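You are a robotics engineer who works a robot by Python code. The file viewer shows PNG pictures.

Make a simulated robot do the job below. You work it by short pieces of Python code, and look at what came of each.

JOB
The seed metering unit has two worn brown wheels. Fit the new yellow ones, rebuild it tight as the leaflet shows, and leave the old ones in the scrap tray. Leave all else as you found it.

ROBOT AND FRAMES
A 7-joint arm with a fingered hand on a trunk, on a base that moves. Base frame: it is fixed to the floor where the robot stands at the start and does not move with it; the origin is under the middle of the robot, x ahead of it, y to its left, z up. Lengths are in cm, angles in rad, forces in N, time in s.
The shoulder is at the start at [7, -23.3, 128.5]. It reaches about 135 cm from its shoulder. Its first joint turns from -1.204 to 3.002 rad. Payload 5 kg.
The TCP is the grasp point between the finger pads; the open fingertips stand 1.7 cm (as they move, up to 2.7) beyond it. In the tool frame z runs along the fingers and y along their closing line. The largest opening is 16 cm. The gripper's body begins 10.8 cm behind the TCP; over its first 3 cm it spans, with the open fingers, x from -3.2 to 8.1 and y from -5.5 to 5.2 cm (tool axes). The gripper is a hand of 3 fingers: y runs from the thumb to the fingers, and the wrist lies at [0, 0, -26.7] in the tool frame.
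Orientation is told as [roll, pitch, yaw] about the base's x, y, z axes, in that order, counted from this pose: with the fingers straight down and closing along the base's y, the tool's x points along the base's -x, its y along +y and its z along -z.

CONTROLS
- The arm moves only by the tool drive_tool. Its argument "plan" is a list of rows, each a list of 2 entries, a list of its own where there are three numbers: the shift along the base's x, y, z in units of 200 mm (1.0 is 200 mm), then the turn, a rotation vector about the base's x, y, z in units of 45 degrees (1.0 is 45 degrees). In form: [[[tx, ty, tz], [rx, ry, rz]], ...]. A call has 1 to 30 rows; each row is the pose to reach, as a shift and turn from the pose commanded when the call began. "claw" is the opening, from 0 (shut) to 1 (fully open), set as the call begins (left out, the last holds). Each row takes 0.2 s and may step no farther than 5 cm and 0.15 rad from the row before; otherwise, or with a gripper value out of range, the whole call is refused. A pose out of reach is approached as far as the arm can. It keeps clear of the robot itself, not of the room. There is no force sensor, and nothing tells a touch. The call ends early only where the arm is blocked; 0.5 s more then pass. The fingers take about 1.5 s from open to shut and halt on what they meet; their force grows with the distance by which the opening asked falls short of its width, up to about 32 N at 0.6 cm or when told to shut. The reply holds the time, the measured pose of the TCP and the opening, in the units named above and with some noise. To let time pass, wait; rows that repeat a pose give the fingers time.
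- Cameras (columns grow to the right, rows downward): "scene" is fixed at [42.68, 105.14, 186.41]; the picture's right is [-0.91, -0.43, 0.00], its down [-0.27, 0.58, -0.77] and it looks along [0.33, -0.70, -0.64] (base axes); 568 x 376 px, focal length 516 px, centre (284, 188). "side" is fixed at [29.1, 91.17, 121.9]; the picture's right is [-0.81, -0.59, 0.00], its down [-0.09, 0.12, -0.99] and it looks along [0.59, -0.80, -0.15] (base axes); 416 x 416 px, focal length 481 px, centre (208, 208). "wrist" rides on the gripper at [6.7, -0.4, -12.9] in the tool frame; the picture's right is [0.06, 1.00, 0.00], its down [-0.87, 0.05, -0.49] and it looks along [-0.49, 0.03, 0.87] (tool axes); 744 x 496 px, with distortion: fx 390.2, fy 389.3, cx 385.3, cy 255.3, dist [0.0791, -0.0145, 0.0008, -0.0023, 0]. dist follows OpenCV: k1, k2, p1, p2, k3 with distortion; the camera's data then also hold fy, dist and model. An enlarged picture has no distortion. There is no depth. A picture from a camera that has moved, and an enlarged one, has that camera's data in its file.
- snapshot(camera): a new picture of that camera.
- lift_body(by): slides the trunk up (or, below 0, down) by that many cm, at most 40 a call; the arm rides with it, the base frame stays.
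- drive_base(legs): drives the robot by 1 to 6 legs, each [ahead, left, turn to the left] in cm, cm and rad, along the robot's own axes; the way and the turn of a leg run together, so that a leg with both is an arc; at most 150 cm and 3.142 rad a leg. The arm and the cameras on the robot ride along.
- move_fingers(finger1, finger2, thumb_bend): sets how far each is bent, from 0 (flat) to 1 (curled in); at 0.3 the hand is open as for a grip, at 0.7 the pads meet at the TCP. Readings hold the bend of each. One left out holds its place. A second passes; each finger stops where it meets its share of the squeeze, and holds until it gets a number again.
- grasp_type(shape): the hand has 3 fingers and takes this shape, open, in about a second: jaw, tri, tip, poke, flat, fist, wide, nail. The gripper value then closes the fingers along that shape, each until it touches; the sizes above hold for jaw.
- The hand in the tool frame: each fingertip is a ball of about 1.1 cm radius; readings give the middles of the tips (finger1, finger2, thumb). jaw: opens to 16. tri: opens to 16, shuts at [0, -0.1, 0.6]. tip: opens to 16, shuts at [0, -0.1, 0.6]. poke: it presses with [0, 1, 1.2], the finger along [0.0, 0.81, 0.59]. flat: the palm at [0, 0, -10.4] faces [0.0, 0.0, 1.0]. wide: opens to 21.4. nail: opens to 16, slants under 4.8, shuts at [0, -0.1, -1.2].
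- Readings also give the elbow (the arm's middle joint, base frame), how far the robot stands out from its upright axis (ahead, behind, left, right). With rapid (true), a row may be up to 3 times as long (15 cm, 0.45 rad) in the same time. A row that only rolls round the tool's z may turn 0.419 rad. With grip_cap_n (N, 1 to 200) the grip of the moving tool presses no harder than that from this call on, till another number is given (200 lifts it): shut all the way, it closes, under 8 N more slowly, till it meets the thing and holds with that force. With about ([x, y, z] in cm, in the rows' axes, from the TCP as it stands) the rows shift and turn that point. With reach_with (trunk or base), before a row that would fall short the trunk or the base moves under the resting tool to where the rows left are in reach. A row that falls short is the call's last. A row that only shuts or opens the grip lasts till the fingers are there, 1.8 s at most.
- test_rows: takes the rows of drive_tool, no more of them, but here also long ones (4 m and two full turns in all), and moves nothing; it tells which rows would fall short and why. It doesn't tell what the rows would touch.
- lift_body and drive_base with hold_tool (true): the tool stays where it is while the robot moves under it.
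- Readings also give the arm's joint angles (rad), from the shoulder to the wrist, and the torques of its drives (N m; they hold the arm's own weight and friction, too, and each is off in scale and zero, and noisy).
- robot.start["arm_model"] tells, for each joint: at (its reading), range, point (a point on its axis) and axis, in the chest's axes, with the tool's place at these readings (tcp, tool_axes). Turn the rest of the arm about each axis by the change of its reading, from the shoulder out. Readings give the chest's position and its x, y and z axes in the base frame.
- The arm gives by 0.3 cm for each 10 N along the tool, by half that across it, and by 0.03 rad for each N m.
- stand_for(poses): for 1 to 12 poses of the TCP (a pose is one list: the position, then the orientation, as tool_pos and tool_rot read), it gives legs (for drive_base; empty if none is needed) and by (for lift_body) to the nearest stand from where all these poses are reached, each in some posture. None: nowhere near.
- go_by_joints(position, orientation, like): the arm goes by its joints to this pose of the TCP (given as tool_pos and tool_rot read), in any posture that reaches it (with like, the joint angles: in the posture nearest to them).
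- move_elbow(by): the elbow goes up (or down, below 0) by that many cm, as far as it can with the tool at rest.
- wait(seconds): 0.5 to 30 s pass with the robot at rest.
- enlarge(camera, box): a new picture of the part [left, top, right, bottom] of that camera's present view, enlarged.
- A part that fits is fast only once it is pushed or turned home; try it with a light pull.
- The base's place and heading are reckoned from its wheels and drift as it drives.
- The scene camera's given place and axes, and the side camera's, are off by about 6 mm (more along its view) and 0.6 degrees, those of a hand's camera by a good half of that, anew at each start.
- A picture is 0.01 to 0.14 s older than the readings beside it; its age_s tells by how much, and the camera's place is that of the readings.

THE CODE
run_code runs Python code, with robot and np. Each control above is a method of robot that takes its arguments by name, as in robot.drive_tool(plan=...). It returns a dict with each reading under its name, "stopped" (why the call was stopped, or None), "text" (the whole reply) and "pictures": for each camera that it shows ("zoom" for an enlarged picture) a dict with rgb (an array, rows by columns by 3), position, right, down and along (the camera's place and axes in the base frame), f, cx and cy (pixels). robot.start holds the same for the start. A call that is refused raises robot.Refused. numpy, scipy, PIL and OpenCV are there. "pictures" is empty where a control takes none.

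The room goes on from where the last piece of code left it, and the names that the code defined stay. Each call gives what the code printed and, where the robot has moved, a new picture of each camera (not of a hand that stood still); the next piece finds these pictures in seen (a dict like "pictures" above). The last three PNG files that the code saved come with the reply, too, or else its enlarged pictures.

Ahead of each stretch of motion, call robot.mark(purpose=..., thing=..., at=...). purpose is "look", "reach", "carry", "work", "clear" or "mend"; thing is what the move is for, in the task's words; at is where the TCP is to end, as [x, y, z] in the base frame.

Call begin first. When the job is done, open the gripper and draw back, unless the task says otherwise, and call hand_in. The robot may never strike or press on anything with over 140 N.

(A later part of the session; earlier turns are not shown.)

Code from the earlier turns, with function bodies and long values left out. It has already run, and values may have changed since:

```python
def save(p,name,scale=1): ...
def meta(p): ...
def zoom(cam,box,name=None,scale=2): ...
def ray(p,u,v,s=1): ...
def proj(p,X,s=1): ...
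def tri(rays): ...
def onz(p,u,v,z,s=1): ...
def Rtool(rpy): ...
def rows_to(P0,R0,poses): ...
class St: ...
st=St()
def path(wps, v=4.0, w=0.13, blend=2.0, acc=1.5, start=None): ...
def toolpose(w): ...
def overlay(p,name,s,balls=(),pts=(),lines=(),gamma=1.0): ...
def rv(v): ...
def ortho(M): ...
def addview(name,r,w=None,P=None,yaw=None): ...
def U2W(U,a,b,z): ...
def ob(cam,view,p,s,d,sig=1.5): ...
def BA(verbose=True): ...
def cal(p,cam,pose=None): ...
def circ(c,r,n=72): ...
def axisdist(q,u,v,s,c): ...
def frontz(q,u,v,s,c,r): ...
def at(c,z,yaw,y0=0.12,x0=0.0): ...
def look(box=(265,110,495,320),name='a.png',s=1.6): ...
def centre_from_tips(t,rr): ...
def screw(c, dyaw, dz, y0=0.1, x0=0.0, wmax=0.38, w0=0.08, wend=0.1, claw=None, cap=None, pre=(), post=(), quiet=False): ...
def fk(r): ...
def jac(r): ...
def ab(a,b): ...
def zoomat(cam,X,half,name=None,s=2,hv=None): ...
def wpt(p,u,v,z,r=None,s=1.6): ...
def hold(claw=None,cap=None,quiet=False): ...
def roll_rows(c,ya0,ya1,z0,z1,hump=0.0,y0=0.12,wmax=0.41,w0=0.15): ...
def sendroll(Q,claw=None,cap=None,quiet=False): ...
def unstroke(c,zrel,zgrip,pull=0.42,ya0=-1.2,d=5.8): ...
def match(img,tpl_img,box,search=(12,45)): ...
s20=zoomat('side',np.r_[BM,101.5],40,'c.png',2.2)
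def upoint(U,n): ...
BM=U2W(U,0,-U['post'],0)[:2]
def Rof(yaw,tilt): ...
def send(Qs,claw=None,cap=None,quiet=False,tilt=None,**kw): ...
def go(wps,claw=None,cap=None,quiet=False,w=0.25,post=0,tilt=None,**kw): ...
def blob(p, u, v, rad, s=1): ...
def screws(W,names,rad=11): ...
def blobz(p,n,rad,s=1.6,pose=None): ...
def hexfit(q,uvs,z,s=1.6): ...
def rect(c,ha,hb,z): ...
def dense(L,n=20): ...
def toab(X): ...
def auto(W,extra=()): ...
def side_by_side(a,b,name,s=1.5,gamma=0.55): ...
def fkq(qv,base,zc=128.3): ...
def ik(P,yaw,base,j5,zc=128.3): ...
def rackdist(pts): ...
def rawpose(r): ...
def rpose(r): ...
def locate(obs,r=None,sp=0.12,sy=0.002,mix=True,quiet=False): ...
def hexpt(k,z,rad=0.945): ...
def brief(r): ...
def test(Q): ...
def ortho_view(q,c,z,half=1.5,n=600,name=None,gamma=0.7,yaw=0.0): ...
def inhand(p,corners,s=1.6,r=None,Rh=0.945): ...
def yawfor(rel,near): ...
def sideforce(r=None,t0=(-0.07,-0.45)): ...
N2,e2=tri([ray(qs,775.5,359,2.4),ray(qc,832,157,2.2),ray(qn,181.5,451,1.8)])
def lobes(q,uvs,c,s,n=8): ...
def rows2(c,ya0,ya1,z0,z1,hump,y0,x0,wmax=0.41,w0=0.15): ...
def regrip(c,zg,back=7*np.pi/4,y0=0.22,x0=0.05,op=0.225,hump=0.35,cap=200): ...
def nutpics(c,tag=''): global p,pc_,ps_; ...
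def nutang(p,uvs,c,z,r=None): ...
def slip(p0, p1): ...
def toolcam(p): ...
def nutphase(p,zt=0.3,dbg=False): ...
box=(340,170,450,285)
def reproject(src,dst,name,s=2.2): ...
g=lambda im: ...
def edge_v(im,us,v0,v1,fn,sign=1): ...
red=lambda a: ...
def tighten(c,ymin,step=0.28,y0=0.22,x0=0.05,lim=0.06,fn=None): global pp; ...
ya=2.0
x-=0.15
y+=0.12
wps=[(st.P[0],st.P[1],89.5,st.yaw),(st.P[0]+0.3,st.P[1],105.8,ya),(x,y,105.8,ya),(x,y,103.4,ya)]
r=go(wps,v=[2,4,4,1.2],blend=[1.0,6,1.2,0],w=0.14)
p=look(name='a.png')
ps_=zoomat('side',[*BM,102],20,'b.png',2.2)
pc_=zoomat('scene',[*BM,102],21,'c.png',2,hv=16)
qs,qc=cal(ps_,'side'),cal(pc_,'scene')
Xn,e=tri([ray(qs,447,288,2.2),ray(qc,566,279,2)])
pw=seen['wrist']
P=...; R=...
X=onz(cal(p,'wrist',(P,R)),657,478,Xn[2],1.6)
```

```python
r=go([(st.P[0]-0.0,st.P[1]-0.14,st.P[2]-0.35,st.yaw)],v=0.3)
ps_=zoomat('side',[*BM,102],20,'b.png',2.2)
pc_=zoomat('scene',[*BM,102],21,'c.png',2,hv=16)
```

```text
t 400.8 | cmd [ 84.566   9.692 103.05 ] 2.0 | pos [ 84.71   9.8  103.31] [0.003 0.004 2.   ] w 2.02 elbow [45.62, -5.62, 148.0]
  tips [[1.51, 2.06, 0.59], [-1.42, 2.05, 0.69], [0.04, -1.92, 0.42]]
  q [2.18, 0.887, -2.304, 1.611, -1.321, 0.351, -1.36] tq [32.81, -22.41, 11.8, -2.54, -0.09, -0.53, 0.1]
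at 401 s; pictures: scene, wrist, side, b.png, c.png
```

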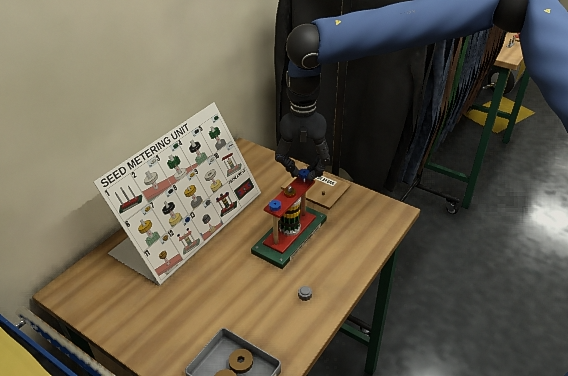

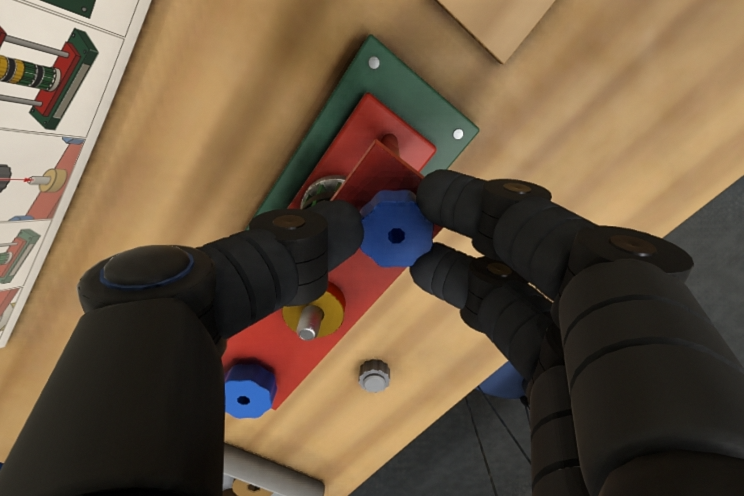

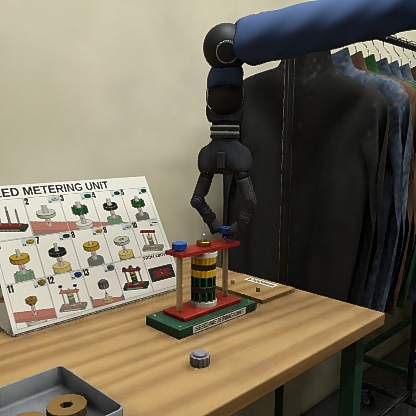

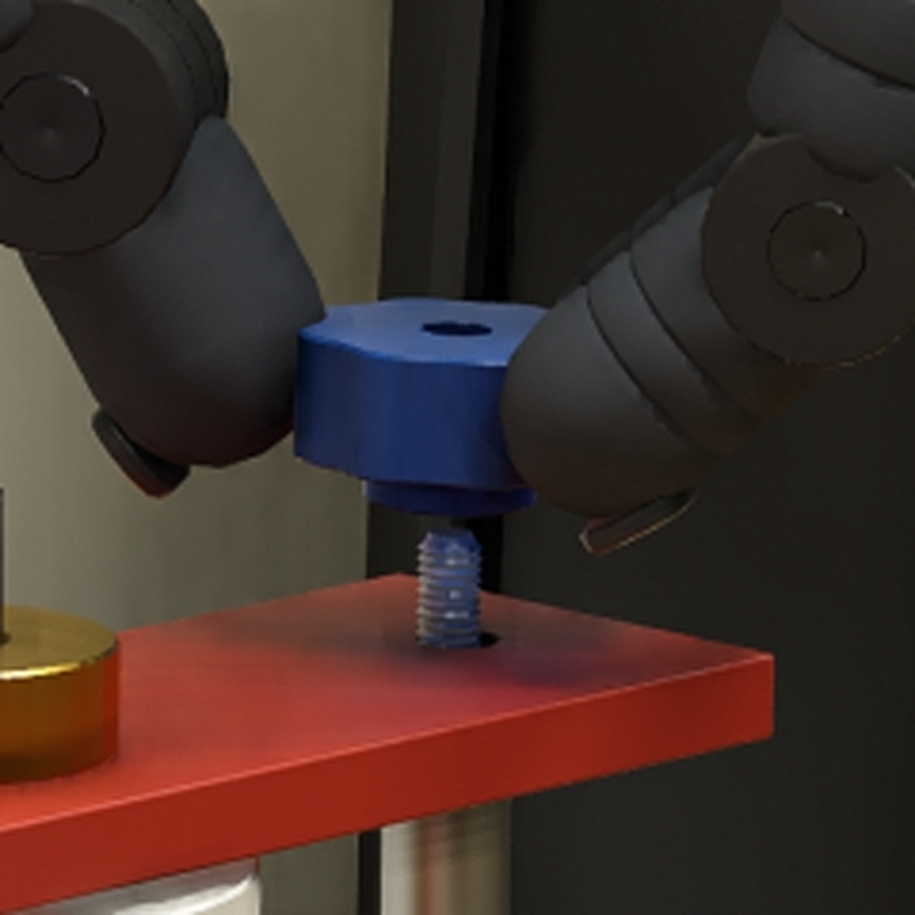

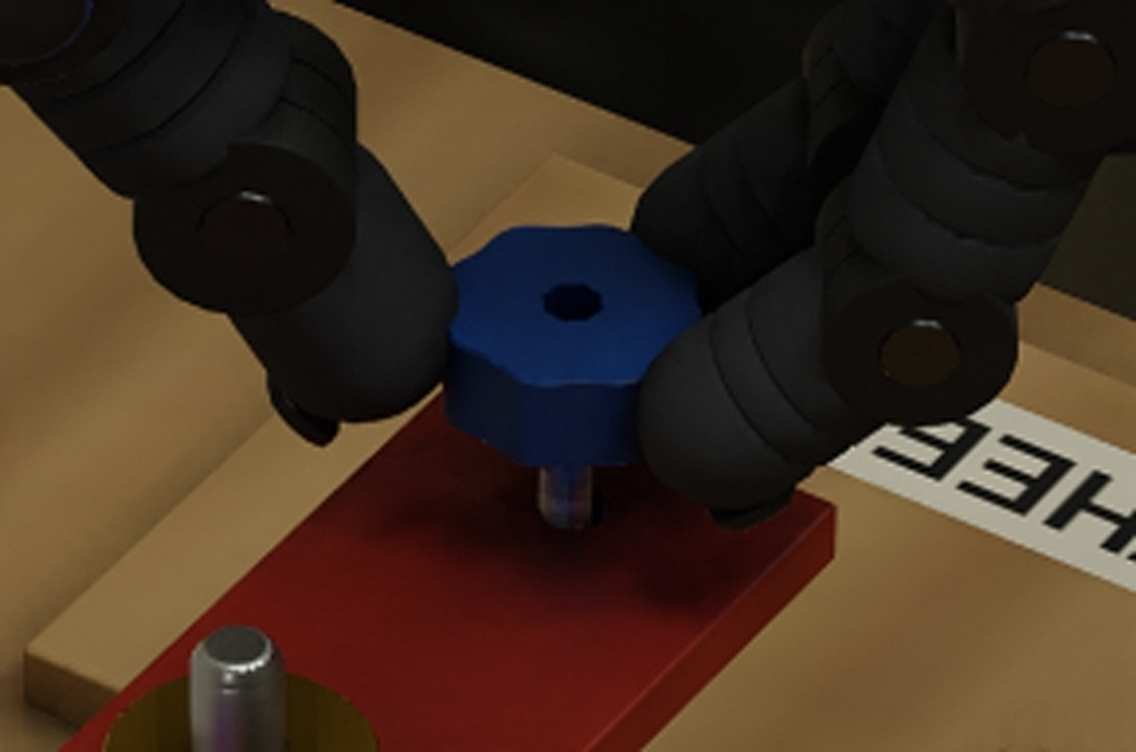

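```python
qs,qc=cal(ps_,'side'),cal(pc_,'scene')
Xn,e=tri([ray(qs,457,329,2.2),ray(qc,572,301.5,2)]); print(Xn,e,Xn[:2]-BM)
d=-(Xn[:2]-BM)-[0.045,0.02]; print(d)
assert np.abs(d).max()<0.2
zc=st.P[2]-(Xn[2]-102.19)-0.03
r=go([(st.P[0]+0.6*d[0],st.P[1]+0.6*d[1],st.P[2]-0.25,st.yaw),(st.P[0]+0.6*d[0],st.P[1]+0.6*d[1],zc,st.yaw)],v=0.27,blend=[0.05,0],post=1)
print(sideforce())
p=look(name='a.png')
ps_=zoomat('side',[*BM,102],20,'b.png',2.2)
pc_=zoomat('scene',[*BM,102],21,'c.png',2,hv=16)
```

```text
[ 84.382   9.578 103.111] [0.01, 0.01] [-0.055  0.027]
[ 0.01  -0.047]
t 401.9 | cmd [ 84.572   9.664 102.099] 2.0 | pos [ 84.8    9.89 102.37] [0.003 0.004 2.   ] w 1.99 elbow [45.53, -5.48, 147.95]
  tips [[1.47, 1.95, 0.62], [-1.42, 2.05, 0.69], [-0.03, -1.93, 0.41]]
  q [2.175, 0.885, -2.318, 1.611, -1.304, 0.347, -1.356] tq [31.67, -21.11, 10.8, -4.22, -0.18, -1.38, 0.15]
[ 1.847 -2.975]
at 402 s; pictures: scene, wrist, side, a.png, b.png, c.png
```

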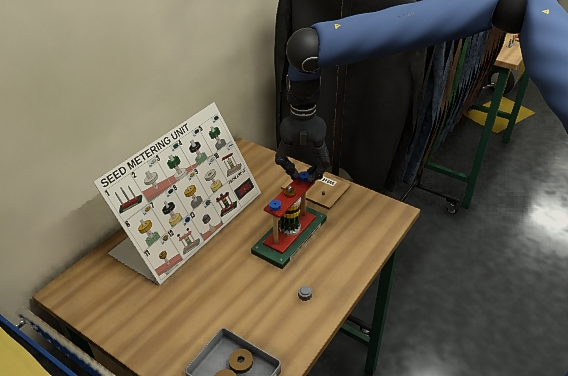

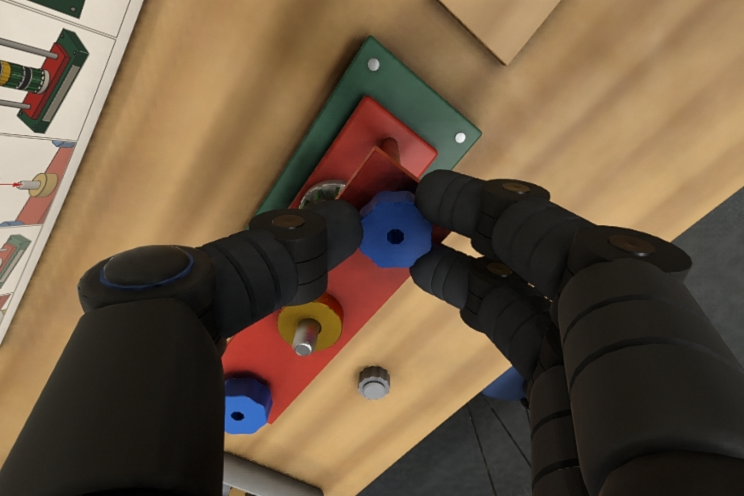

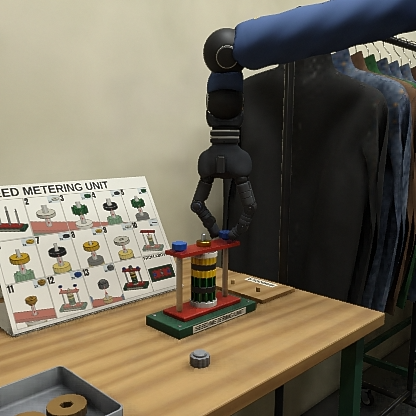

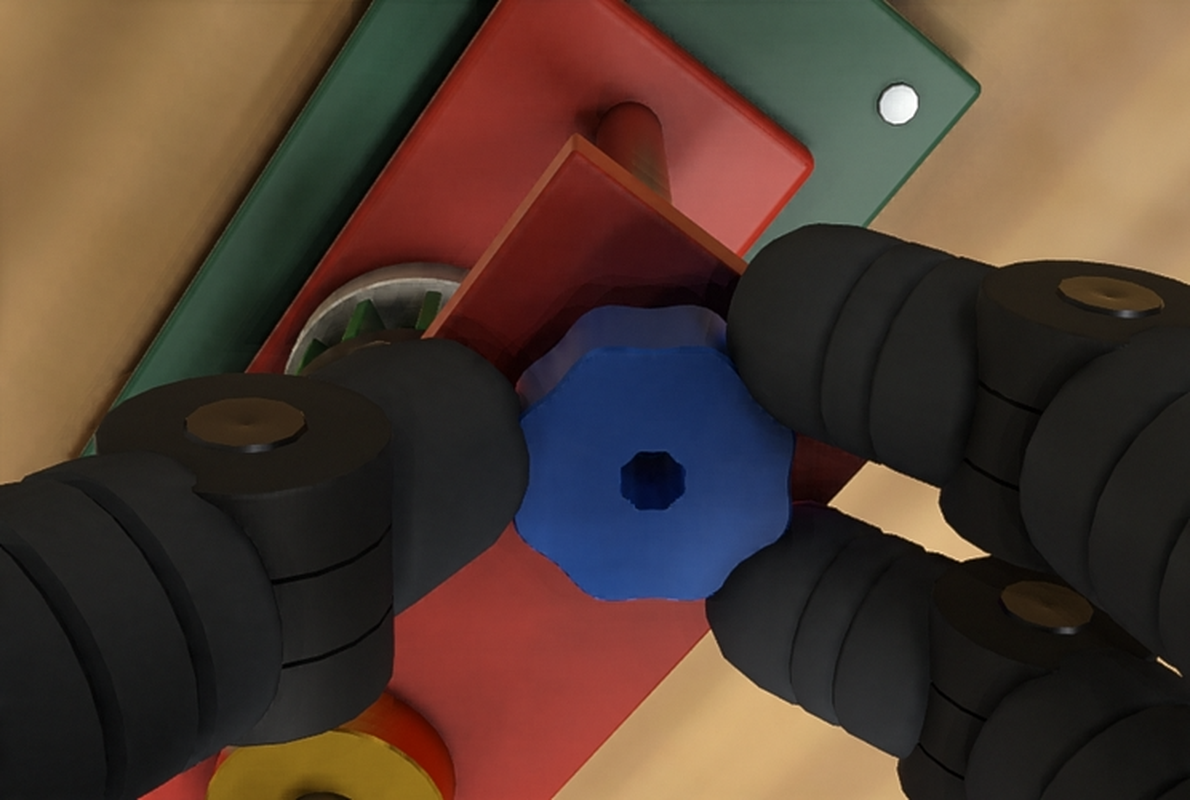

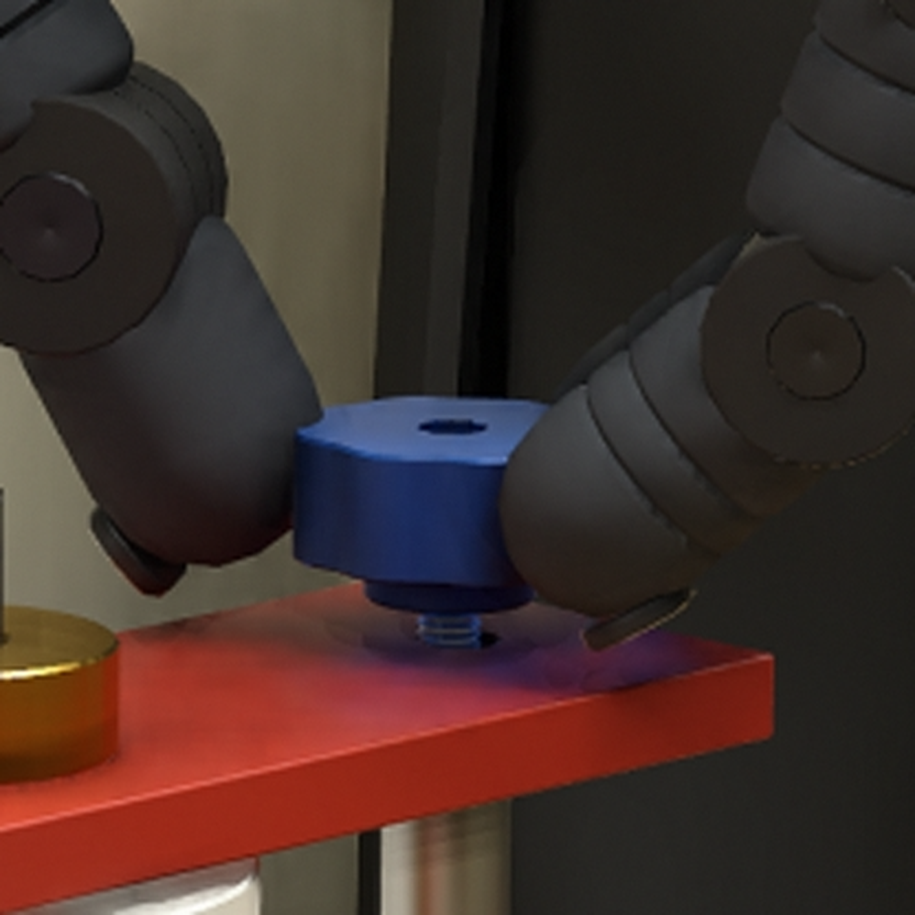

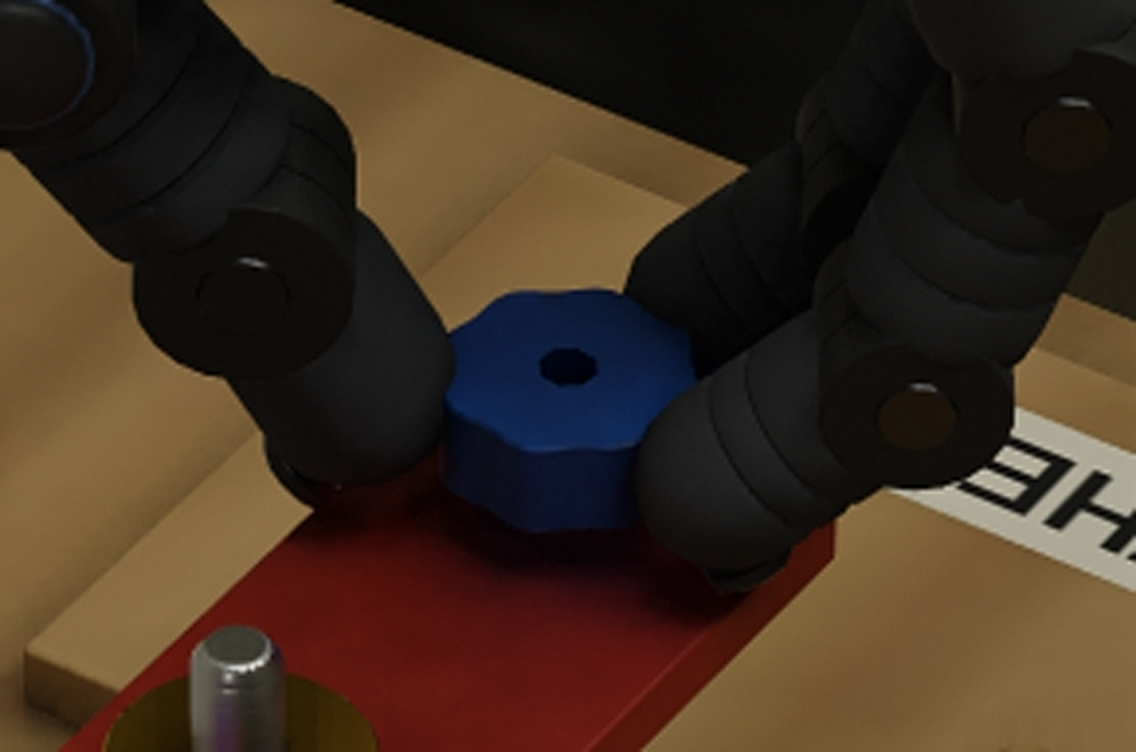

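```python
qs,qc=cal(ps_,'side'),cal(pc_,'scene')
Xn,e=tri([ray(qs,452,427,2.2),ray(qc,568,367,2)]); print(Xn,e,Xn[:2]-BM)
ps0=ps_
robot.mark(purpose='work',thing='second blue nut',at=[84.44,9.55,102.0])
x0,y0=0.02,0.32
cM=st.P[:2]+(Rtool([0,0,st.yaw])@np.array([x0,y0,0]))[:2]+[-0.04,0.06]; print(cM)
pre=[at(cM,st.P[2]-0.06,st.yaw,y0,x0)]
r=screw(cM,-4.2,-0.04,y0=y0,x0=x0,wmax=0.38,pre=pre)
print(sideforce(), r["joints allow a turn about the tool's z of"])
pp=look(box,'a.png',1.2); print(nutphase(pp,0.15))
ps_=zoomat('side',[*BM,102],20,'b.png',2.2)
pc_=zoomat('scene',[*BM,102],21,'c.png',2,hv=16)
```

```text
[ 84.413   9.588 102.196] [0.01, 0.01] [-0.024  0.037]
[84.249  9.573]
t 405.5 | cmd [ 83.979   9.745 101.999] -2.2 | pos [ 84.18   9.86 102.36] [ 0.001  0.003 -2.198] w 1.96 elbow [45.3, -7.46, 144.19]
  tips [[1.47, 1.95, 0.62], [-1.48, 1.95, 0.51], [0.0, -2.02, 0.48]]
  q [2.084, 0.939, -2.154, 1.613, -1.401, 0.283, 2.817] tq [30.5, -19.85, 11.77, -4.08, 0.18, -1.68, 0.14]
[ 3.278 -3.321] [0.175, -5.76]
(-0.084, 0.056, array([-0.  ,  0.24]))
at 405 s; pictures: scene, wrist, side, a.png, b.png, c.png
```

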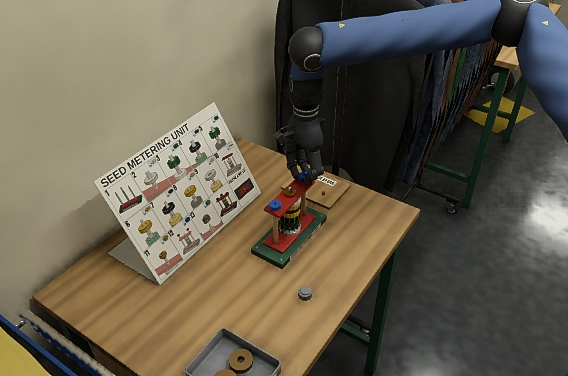

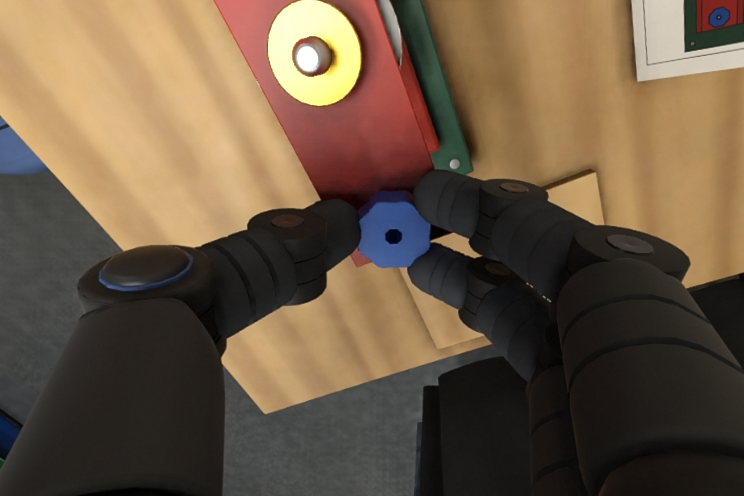

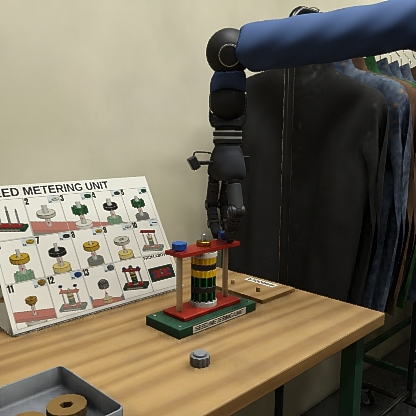

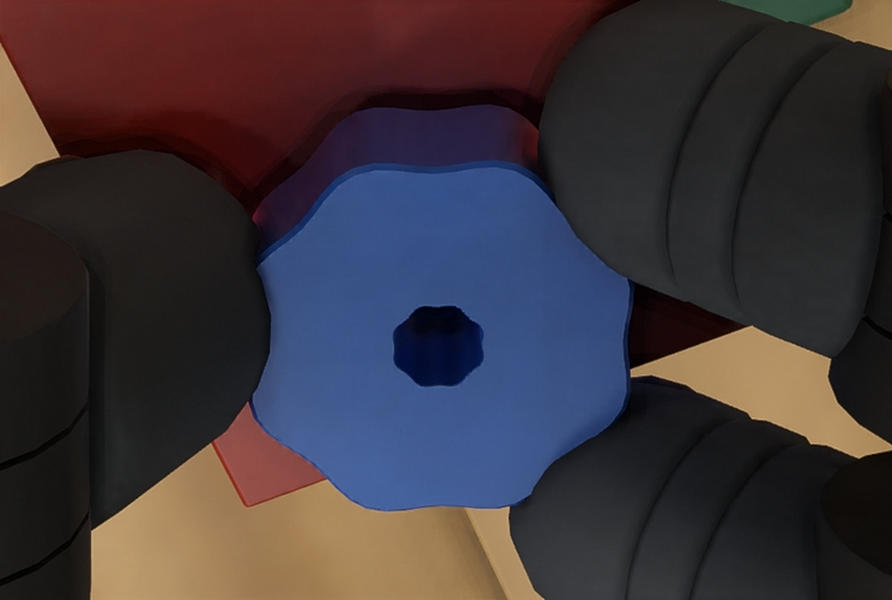

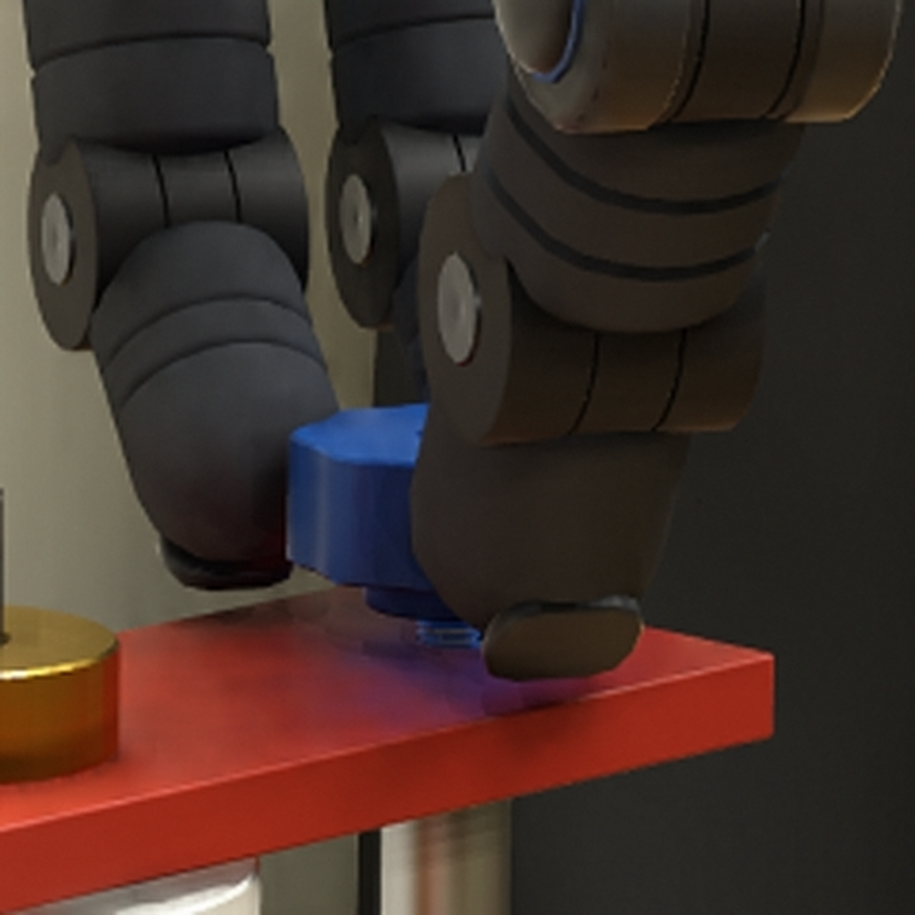

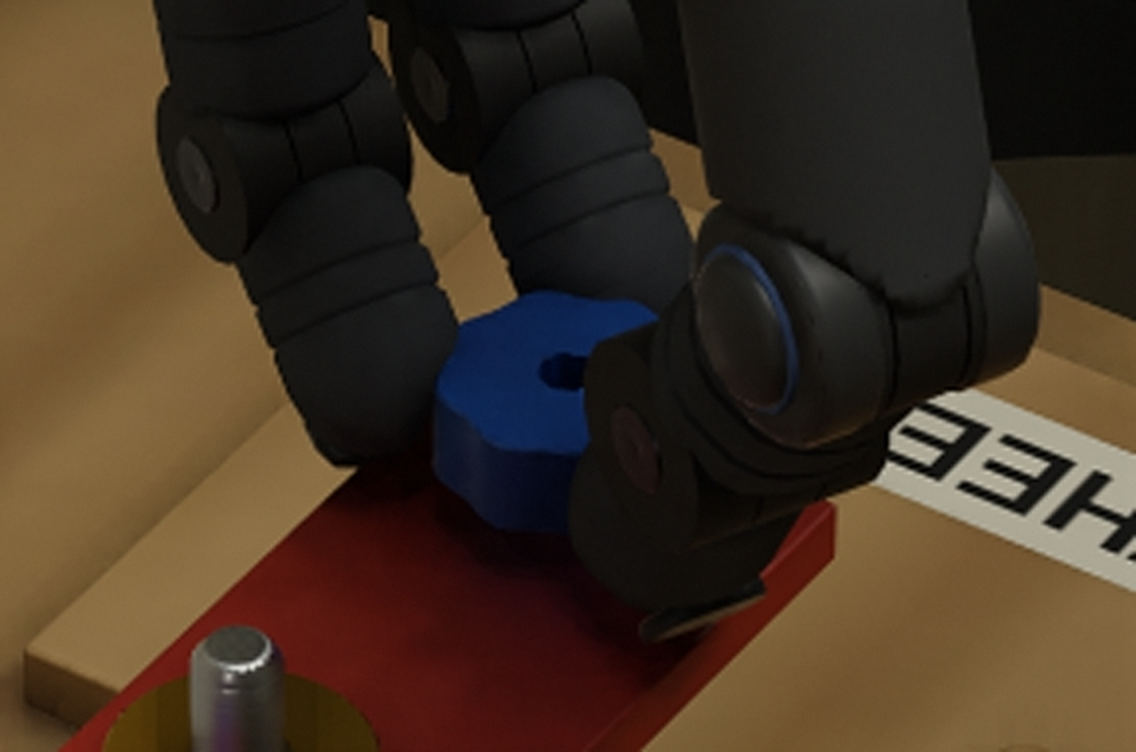

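```python
cM=np.array([84.22,9.62])
for k in range(2):
    off=np.clip(-nutphase(pp,0.2)[0]-0.02,-0.1,0.16)
    r=regrip(cM,102.1,back=7*np.pi/4+off)
    r=screw(cM,-2.2-st.yaw,-0.10,y0=0.22,x0=0.05,wmax=0.41)
    pp=look(box,'a.png',1.2); print(sideforce(),nutphase(pp,0.2))
    if abs(r['joint torques'][6]-0.1)>0.3: print('torque'); break
ps_=zoomat('side',[*BM,102],20,'b.png',2.2)
```

```text
t 411.6 | cmd [ 84.123   9.824 102.1  ] 3.362 | pos [ 84.33   9.88 102.26] [-0.003  0.001 -2.921] w 2.08 elbow [45.25, -5.14, 149.74]
  tips [[1.47, 2.13, 0.61], [-1.52, 2.0, 0.67], [0.0, -2.24, 0.54]]
  q [2.229, 0.864, -2.412, 1.635, -1.232, 0.382, -2.69] tq [31.57, -25.01, 11.21, -3.59, -0.07, -0.66, 0.18]
grip centre [0.057 0.173 2.414] F [ 0.492 -0.614]
t 415.6 | cmd [ 84.013   9.709 102.   ] -2.2 | pos [ 84.12   9.8  102.01] [-0.002  0.01  -2.198] w 1.96 elbow [45.34, -7.39, 145.0]
  tips [[1.52, 1.93, 0.52], [-1.54, 1.87, 0.61], [0.08, -2.04, 0.39]]
  q [2.105, 0.934, -2.192, 1.616, -1.372, 0.297, 2.826] tq [33.57, -20.58, 13.6, -5.41, 0.24, -2.74, 0.15]
[ 5.774 -6.417] (-0.086, 0.057, array([-0.08,  0.2 ]))
t 421.8 | cmd [ 84.123   9.824 102.1  ] 3.364 | pos [ 84.19  10.03 102.1 ] [ 0.001  0.004 -2.917] w 2.04 elbow [45.59, -5.33, 149.78]
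  tips [[1.52, 2.02, 0.6], [-1.48, 2.07, 0.57], [0.11, -2.05, 0.36]]
  q [2.227, 0.867, -2.409, 1.641, -1.232, 0.375, -2.69] tq [33.06, -25.83, 12.64, -4.16, 0.14, -1.56, 0.16]
grip centre [-0.01   0.271  2.324] F [ 3.093 -2.852]
t 425.9 | cmd [ 84.013   9.709 102.   ] -2.2 | pos [ 84.12   9.89 101.95] [-0.001  0.002 -2.201] w 1.99 elbow [45.41, -6.77, 145.35]
  tips [[1.52, 2.02, 0.6], [-1.56, 1.89, 0.58], [-0.03, -1.93, 0.41]]
  q [2.115, 0.929, -2.204, 1.618, -1.372, 0.304, 2.831] tq [33.97, -21.84, 14.7, -3.93, 0.58, -0.99, 0.09]
[ 2.7   -0.532] (-0.078, 0.056, array([0.01, 0.23]))
at 426 s; pictures: scene, wrist, side, a.png, b.png
```

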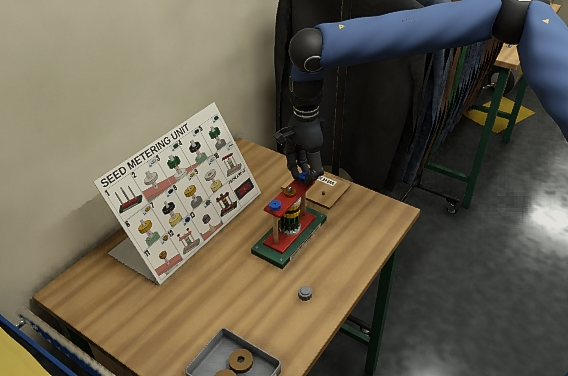

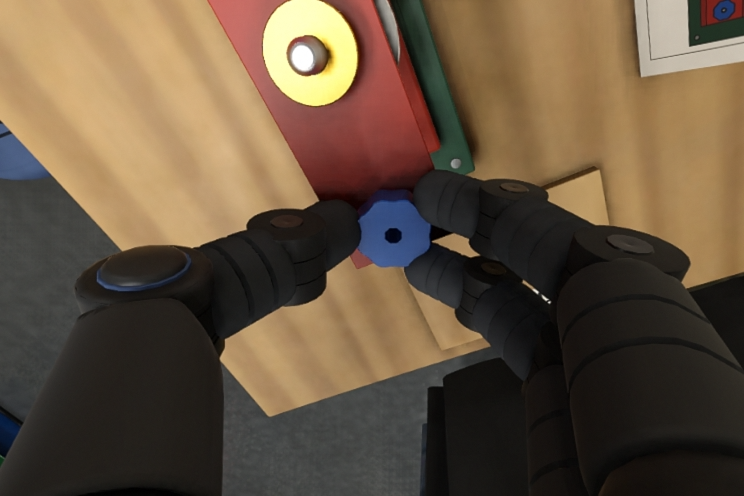

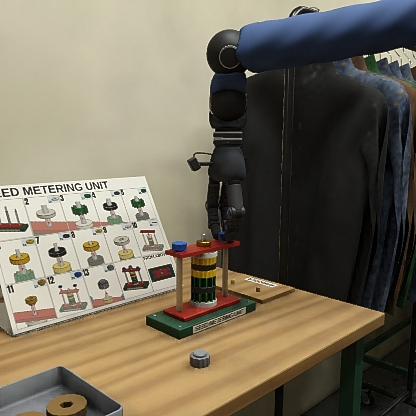

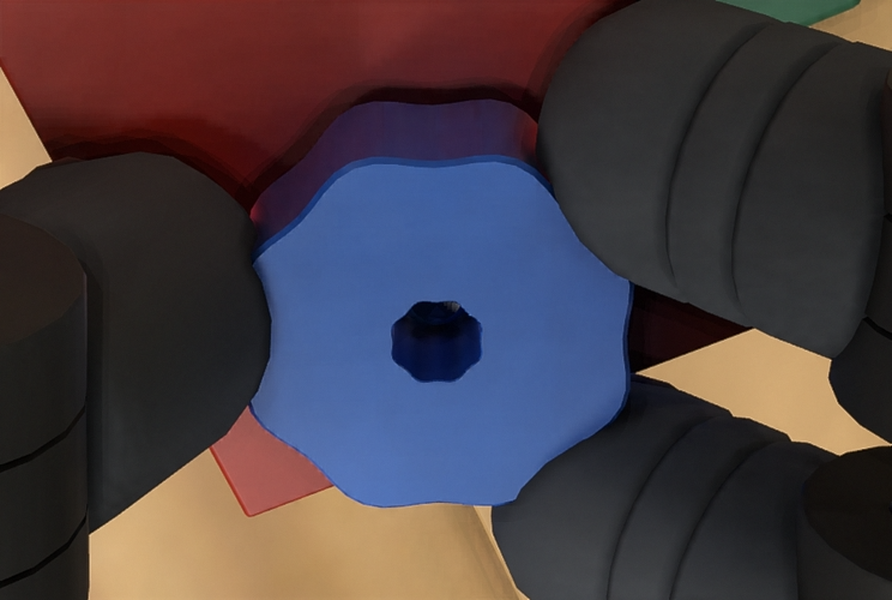

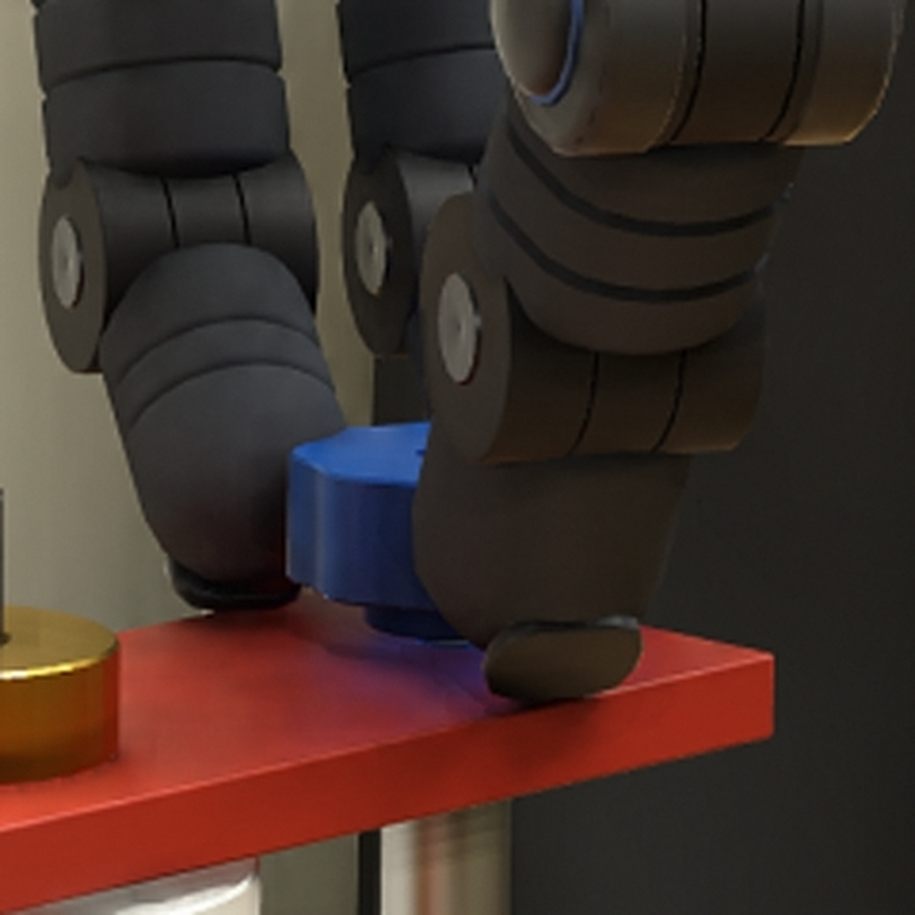

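```python
cM=np.array([84.18,9.66])
for k in range(2):
    off=np.clip(-nutphase(pp,0.25)[0]-0.02,-0.1,0.16)
    r=regrip(cM,102.17,back=7*np.pi/4+off)
    r=screw(cM,-2.2-st.yaw,-0.08,y0=0.22,x0=0.05,wmax=0.41)
    pp=look(box,'a.png',1.2); print(sideforce(),nutphase(pp,0.3))
    if abs(r['joint torques'][6]-0.1)>0.3: print('torque'); break
ps_=zoomat('side',[*BM,102],20,'b.png',2.2)
A=reproject(s20,ps_,'c.png')
```

```text
t 432.2 | cmd [ 84.084   9.864 102.17 ] 3.356 | pos [ 84.42   9.94 102.27] [ 0.001  0.004 -2.927] w 2.08 elbow [45.1, -4.98, 149.7]
  tips [[1.58, 1.9, 0.56], [-1.6, 2.08, 0.67], [-0.02, -2.11, 0.48]]
  q [2.229, 0.864, -2.409, 1.635, -1.234, 0.379, -2.684] tq [32.09, -24.77, 11.49, -3.59, -0.11, -0.76, 0.18]
grip centre [-0.109  0.25   2.361] F [ 0.636 -0.98 ]
t 436.2 | cmd [ 83.973   9.749 102.09 ] -2.2 | pos [ 84.08   9.8  102.33] [-0.004  0.006 -2.2  ] w 2.11 elbow [45.17, -6.87, 145.29]
  tips [[1.55, 1.84, 0.59], [-1.55, 1.93, 0.54], [-0.02, -2.11, 0.48]]
  q [2.114, 0.929, -2.203, 1.616, -1.372, 0.304, 2.826] tq [31.33, -20.83, 11.6, -3.47, -0.42, -0.92, 0.04]
[ 0.229 -2.015] (-0.067, 0.056, array([-0.03,  0.15]))
t 442.5 | cmd [ 84.087   9.865 102.17 ] 3.345 | pos [ 84.38   9.95 102.21] [ 0.     0.005 -2.943] w 1.99 elbow [45.47, -5.12, 149.61]
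  tips [[1.58, 1.97, 0.56], [-1.53, 2.07, 0.55], [0.04, -2.28, 0.46]]
  q [2.231, 0.864, -2.412, 1.637, -1.23, 0.379, -2.669] tq [31.96, -25.38, 11.66, -3.96, -0.19, -0.75, 0.16]
grip centre [-0.035  0.151  2.432] F [ 0.432 -1.096]
t 446.5 | cmd [ 83.973   9.749 102.09 ] -2.2 | pos [ 84.13   9.88 102.17] [-0.006  0.005 -2.194] w 1.95 elbow [45.18, -7.29, 145.12]
  tips [[1.53, 1.91, 0.53], [-1.43, 1.92, 0.62], [0.01, -2.07, 0.42]]
  q [2.107, 0.932, -2.192, 1.616, -1.375, 0.3, 2.82] tq [34.19, -20.7, 13.35, -3.97, -0.08, -1.05, 0.37]
[ 1.304 -1.834] (-0.119, 0.056, array([0.03, 0.18]))
at 446 s; pictures: scene, wrist, side, a.png, b.png, c.png
```

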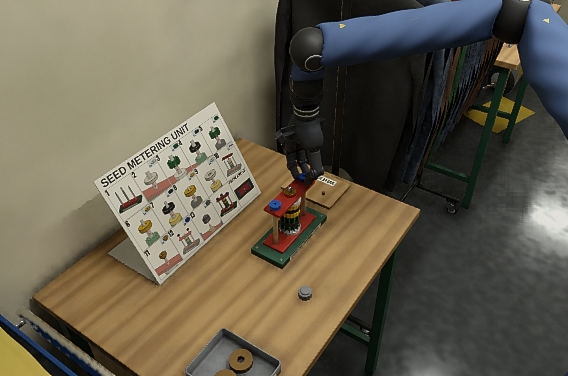

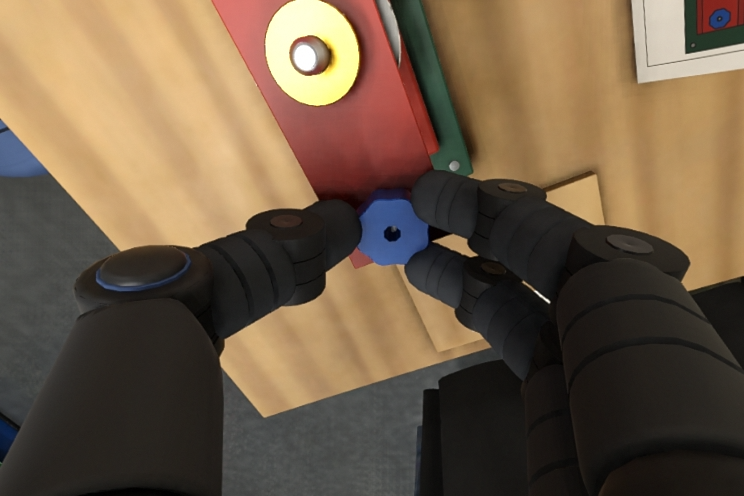

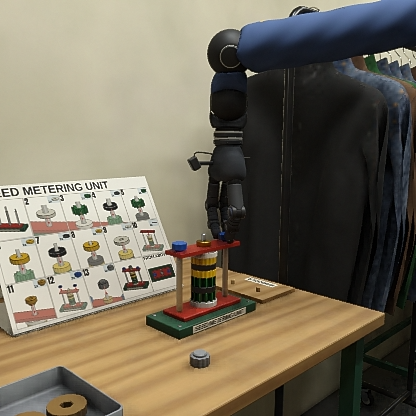

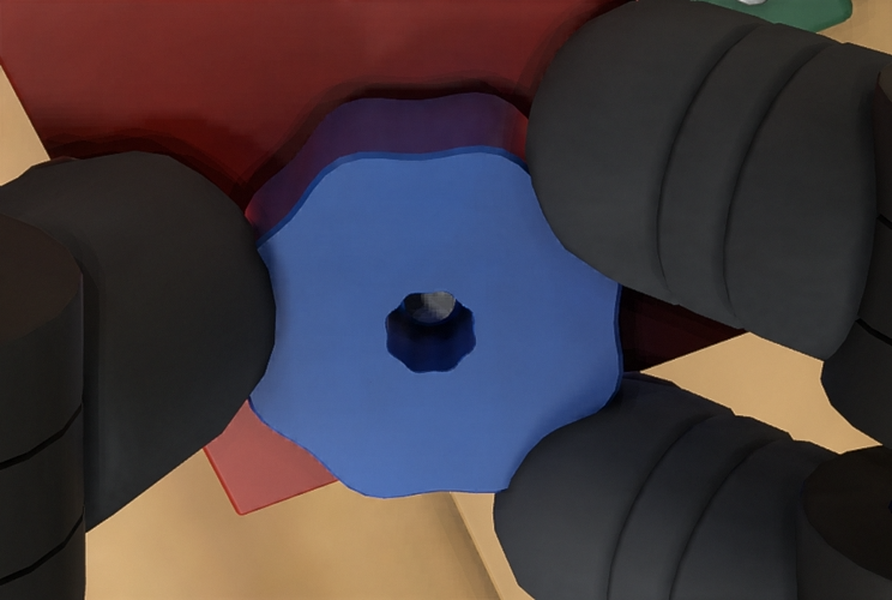

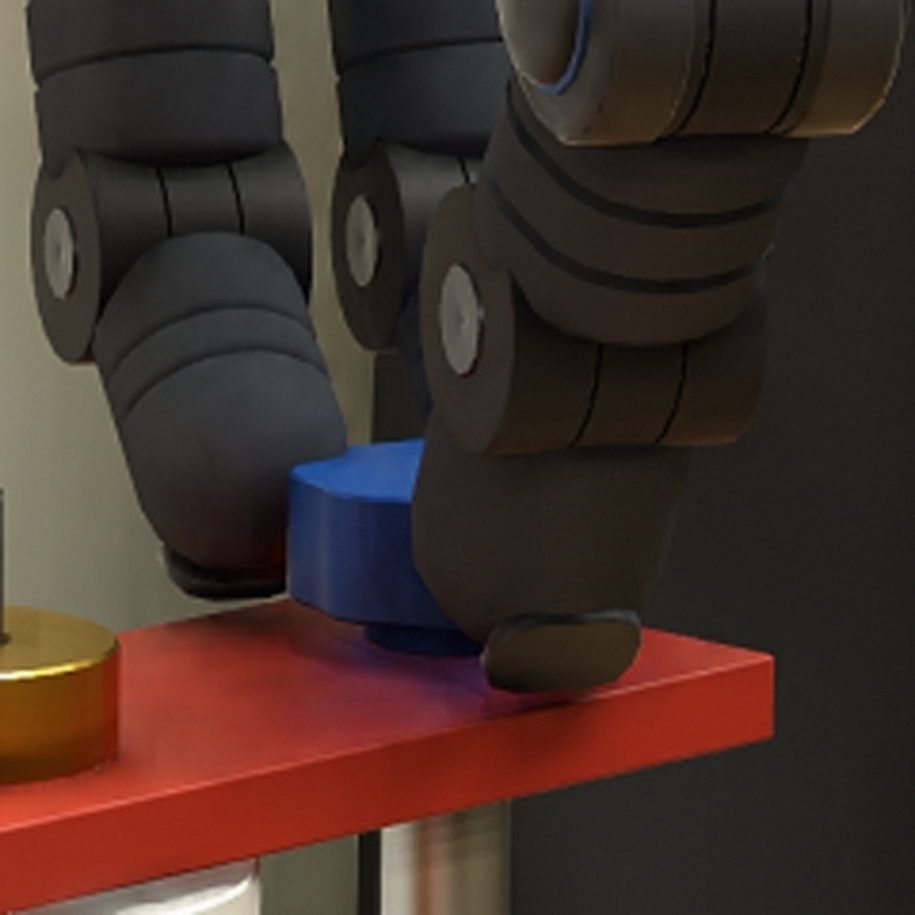

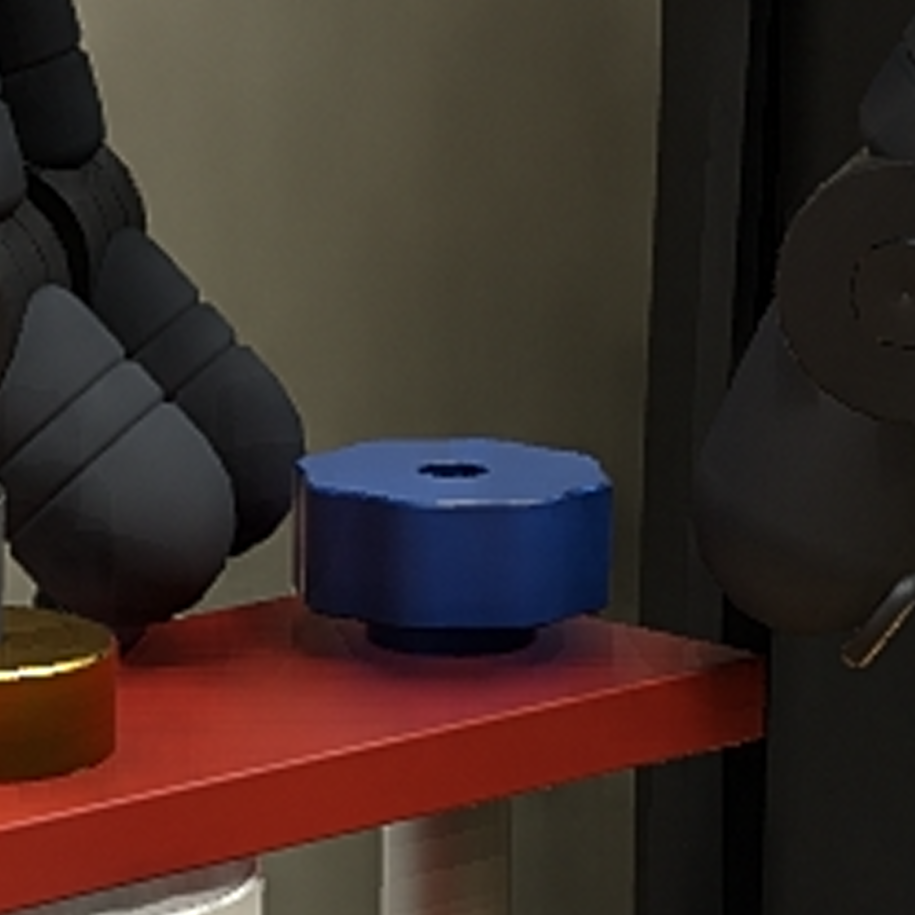

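```python
off=np.clip(-nutphase(pp,0.3)[0]+0.0,-0.1,0.16)
r=regrip(cM,102.12,back=7*np.pi/4+off)
ya0=st.yaw; pp=look(box,'g.png',1.2); ph0=nutphase(pp); print(ph0)
r=screw(cM,-0.7,0,y0=0.22,x0=0.05,wmax=0.2,quiet=True)
def rep(r,ph):
    lag=(r['tool_rot'][2]-st.yaw+np.pi)%(2*np.pi)-np.pi
    print(round(st.yaw,2),round(lag,3),r['joint torques'][4:],r['width'],sideforce().round(1),ph,'nut turned',round(ya0-(st.yaw+lag)+ph[0]-ph0[0],3))
pp=look(box,'s1.png',1.2); ph=nutphase(pp); rep(r,ph); prev=ph[0]
for k in range(6):
    if r['joint torques'][6]>0.72: break
    r=send([at(cM,st.P[2],st.yaw-0.11,0.22,0.05),at(cM,st.P[2],st.yaw-0.22,0.22,0.05)],quiet=True)
    pp=look(box,'s%d.png'%(k%2),1.2); ph=nutphase(pp); rep(r,ph)
    if prev-ph[0]>0.055: break
    prev=ph[0]
ps_=zoomat('side',[*BM,102],20,'b.png',2.2)
```

```text
t 452.8 | cmd [ 84.072   9.858 102.12 ] 3.417 | pos [ 84.22   9.87 102.31] [ 0.     0.001 -2.867] w 2.0 elbow [45.13, -4.93, 149.83]
  tips [[1.46, 2.0, 0.59], [-1.56, 1.99, 0.58], [0.02, -2.25, 0.44]]
  q [2.229, 0.867, -2.41, 1.639, -1.232, 0.377, -2.742] tq [31.72, -24.79, 12.13, -4.14, -0.01, -0.95, 0.09]
grip centre [-0.044  0.141  2.391] F [ 1.312 -1.351]
(-0.008, 0.055, array([0.14, 0.11]))
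2.72 0.01 [-0.02, 0.1, 0.54] 1.91 [-1.1  1.7] (-0.133, 0.057, array([0.05, 0.22])) nut turned 0.565
2.5 0.01 [0.09, 0.3, 0.57] 1.91 [-1.3  2.5] (-0.149, 0.057, array([0.03, 0.23])) nut turned 0.769
2.28 0.015 [0.05, 0.59, 0.8] 1.93 [-2.1  3.3] (-0.17, 0.056, array([0.03, 0.24])) nut turned 0.963
at 456 s; pictures: scene, wrist, side, s0.png, s1.png, b.png
```

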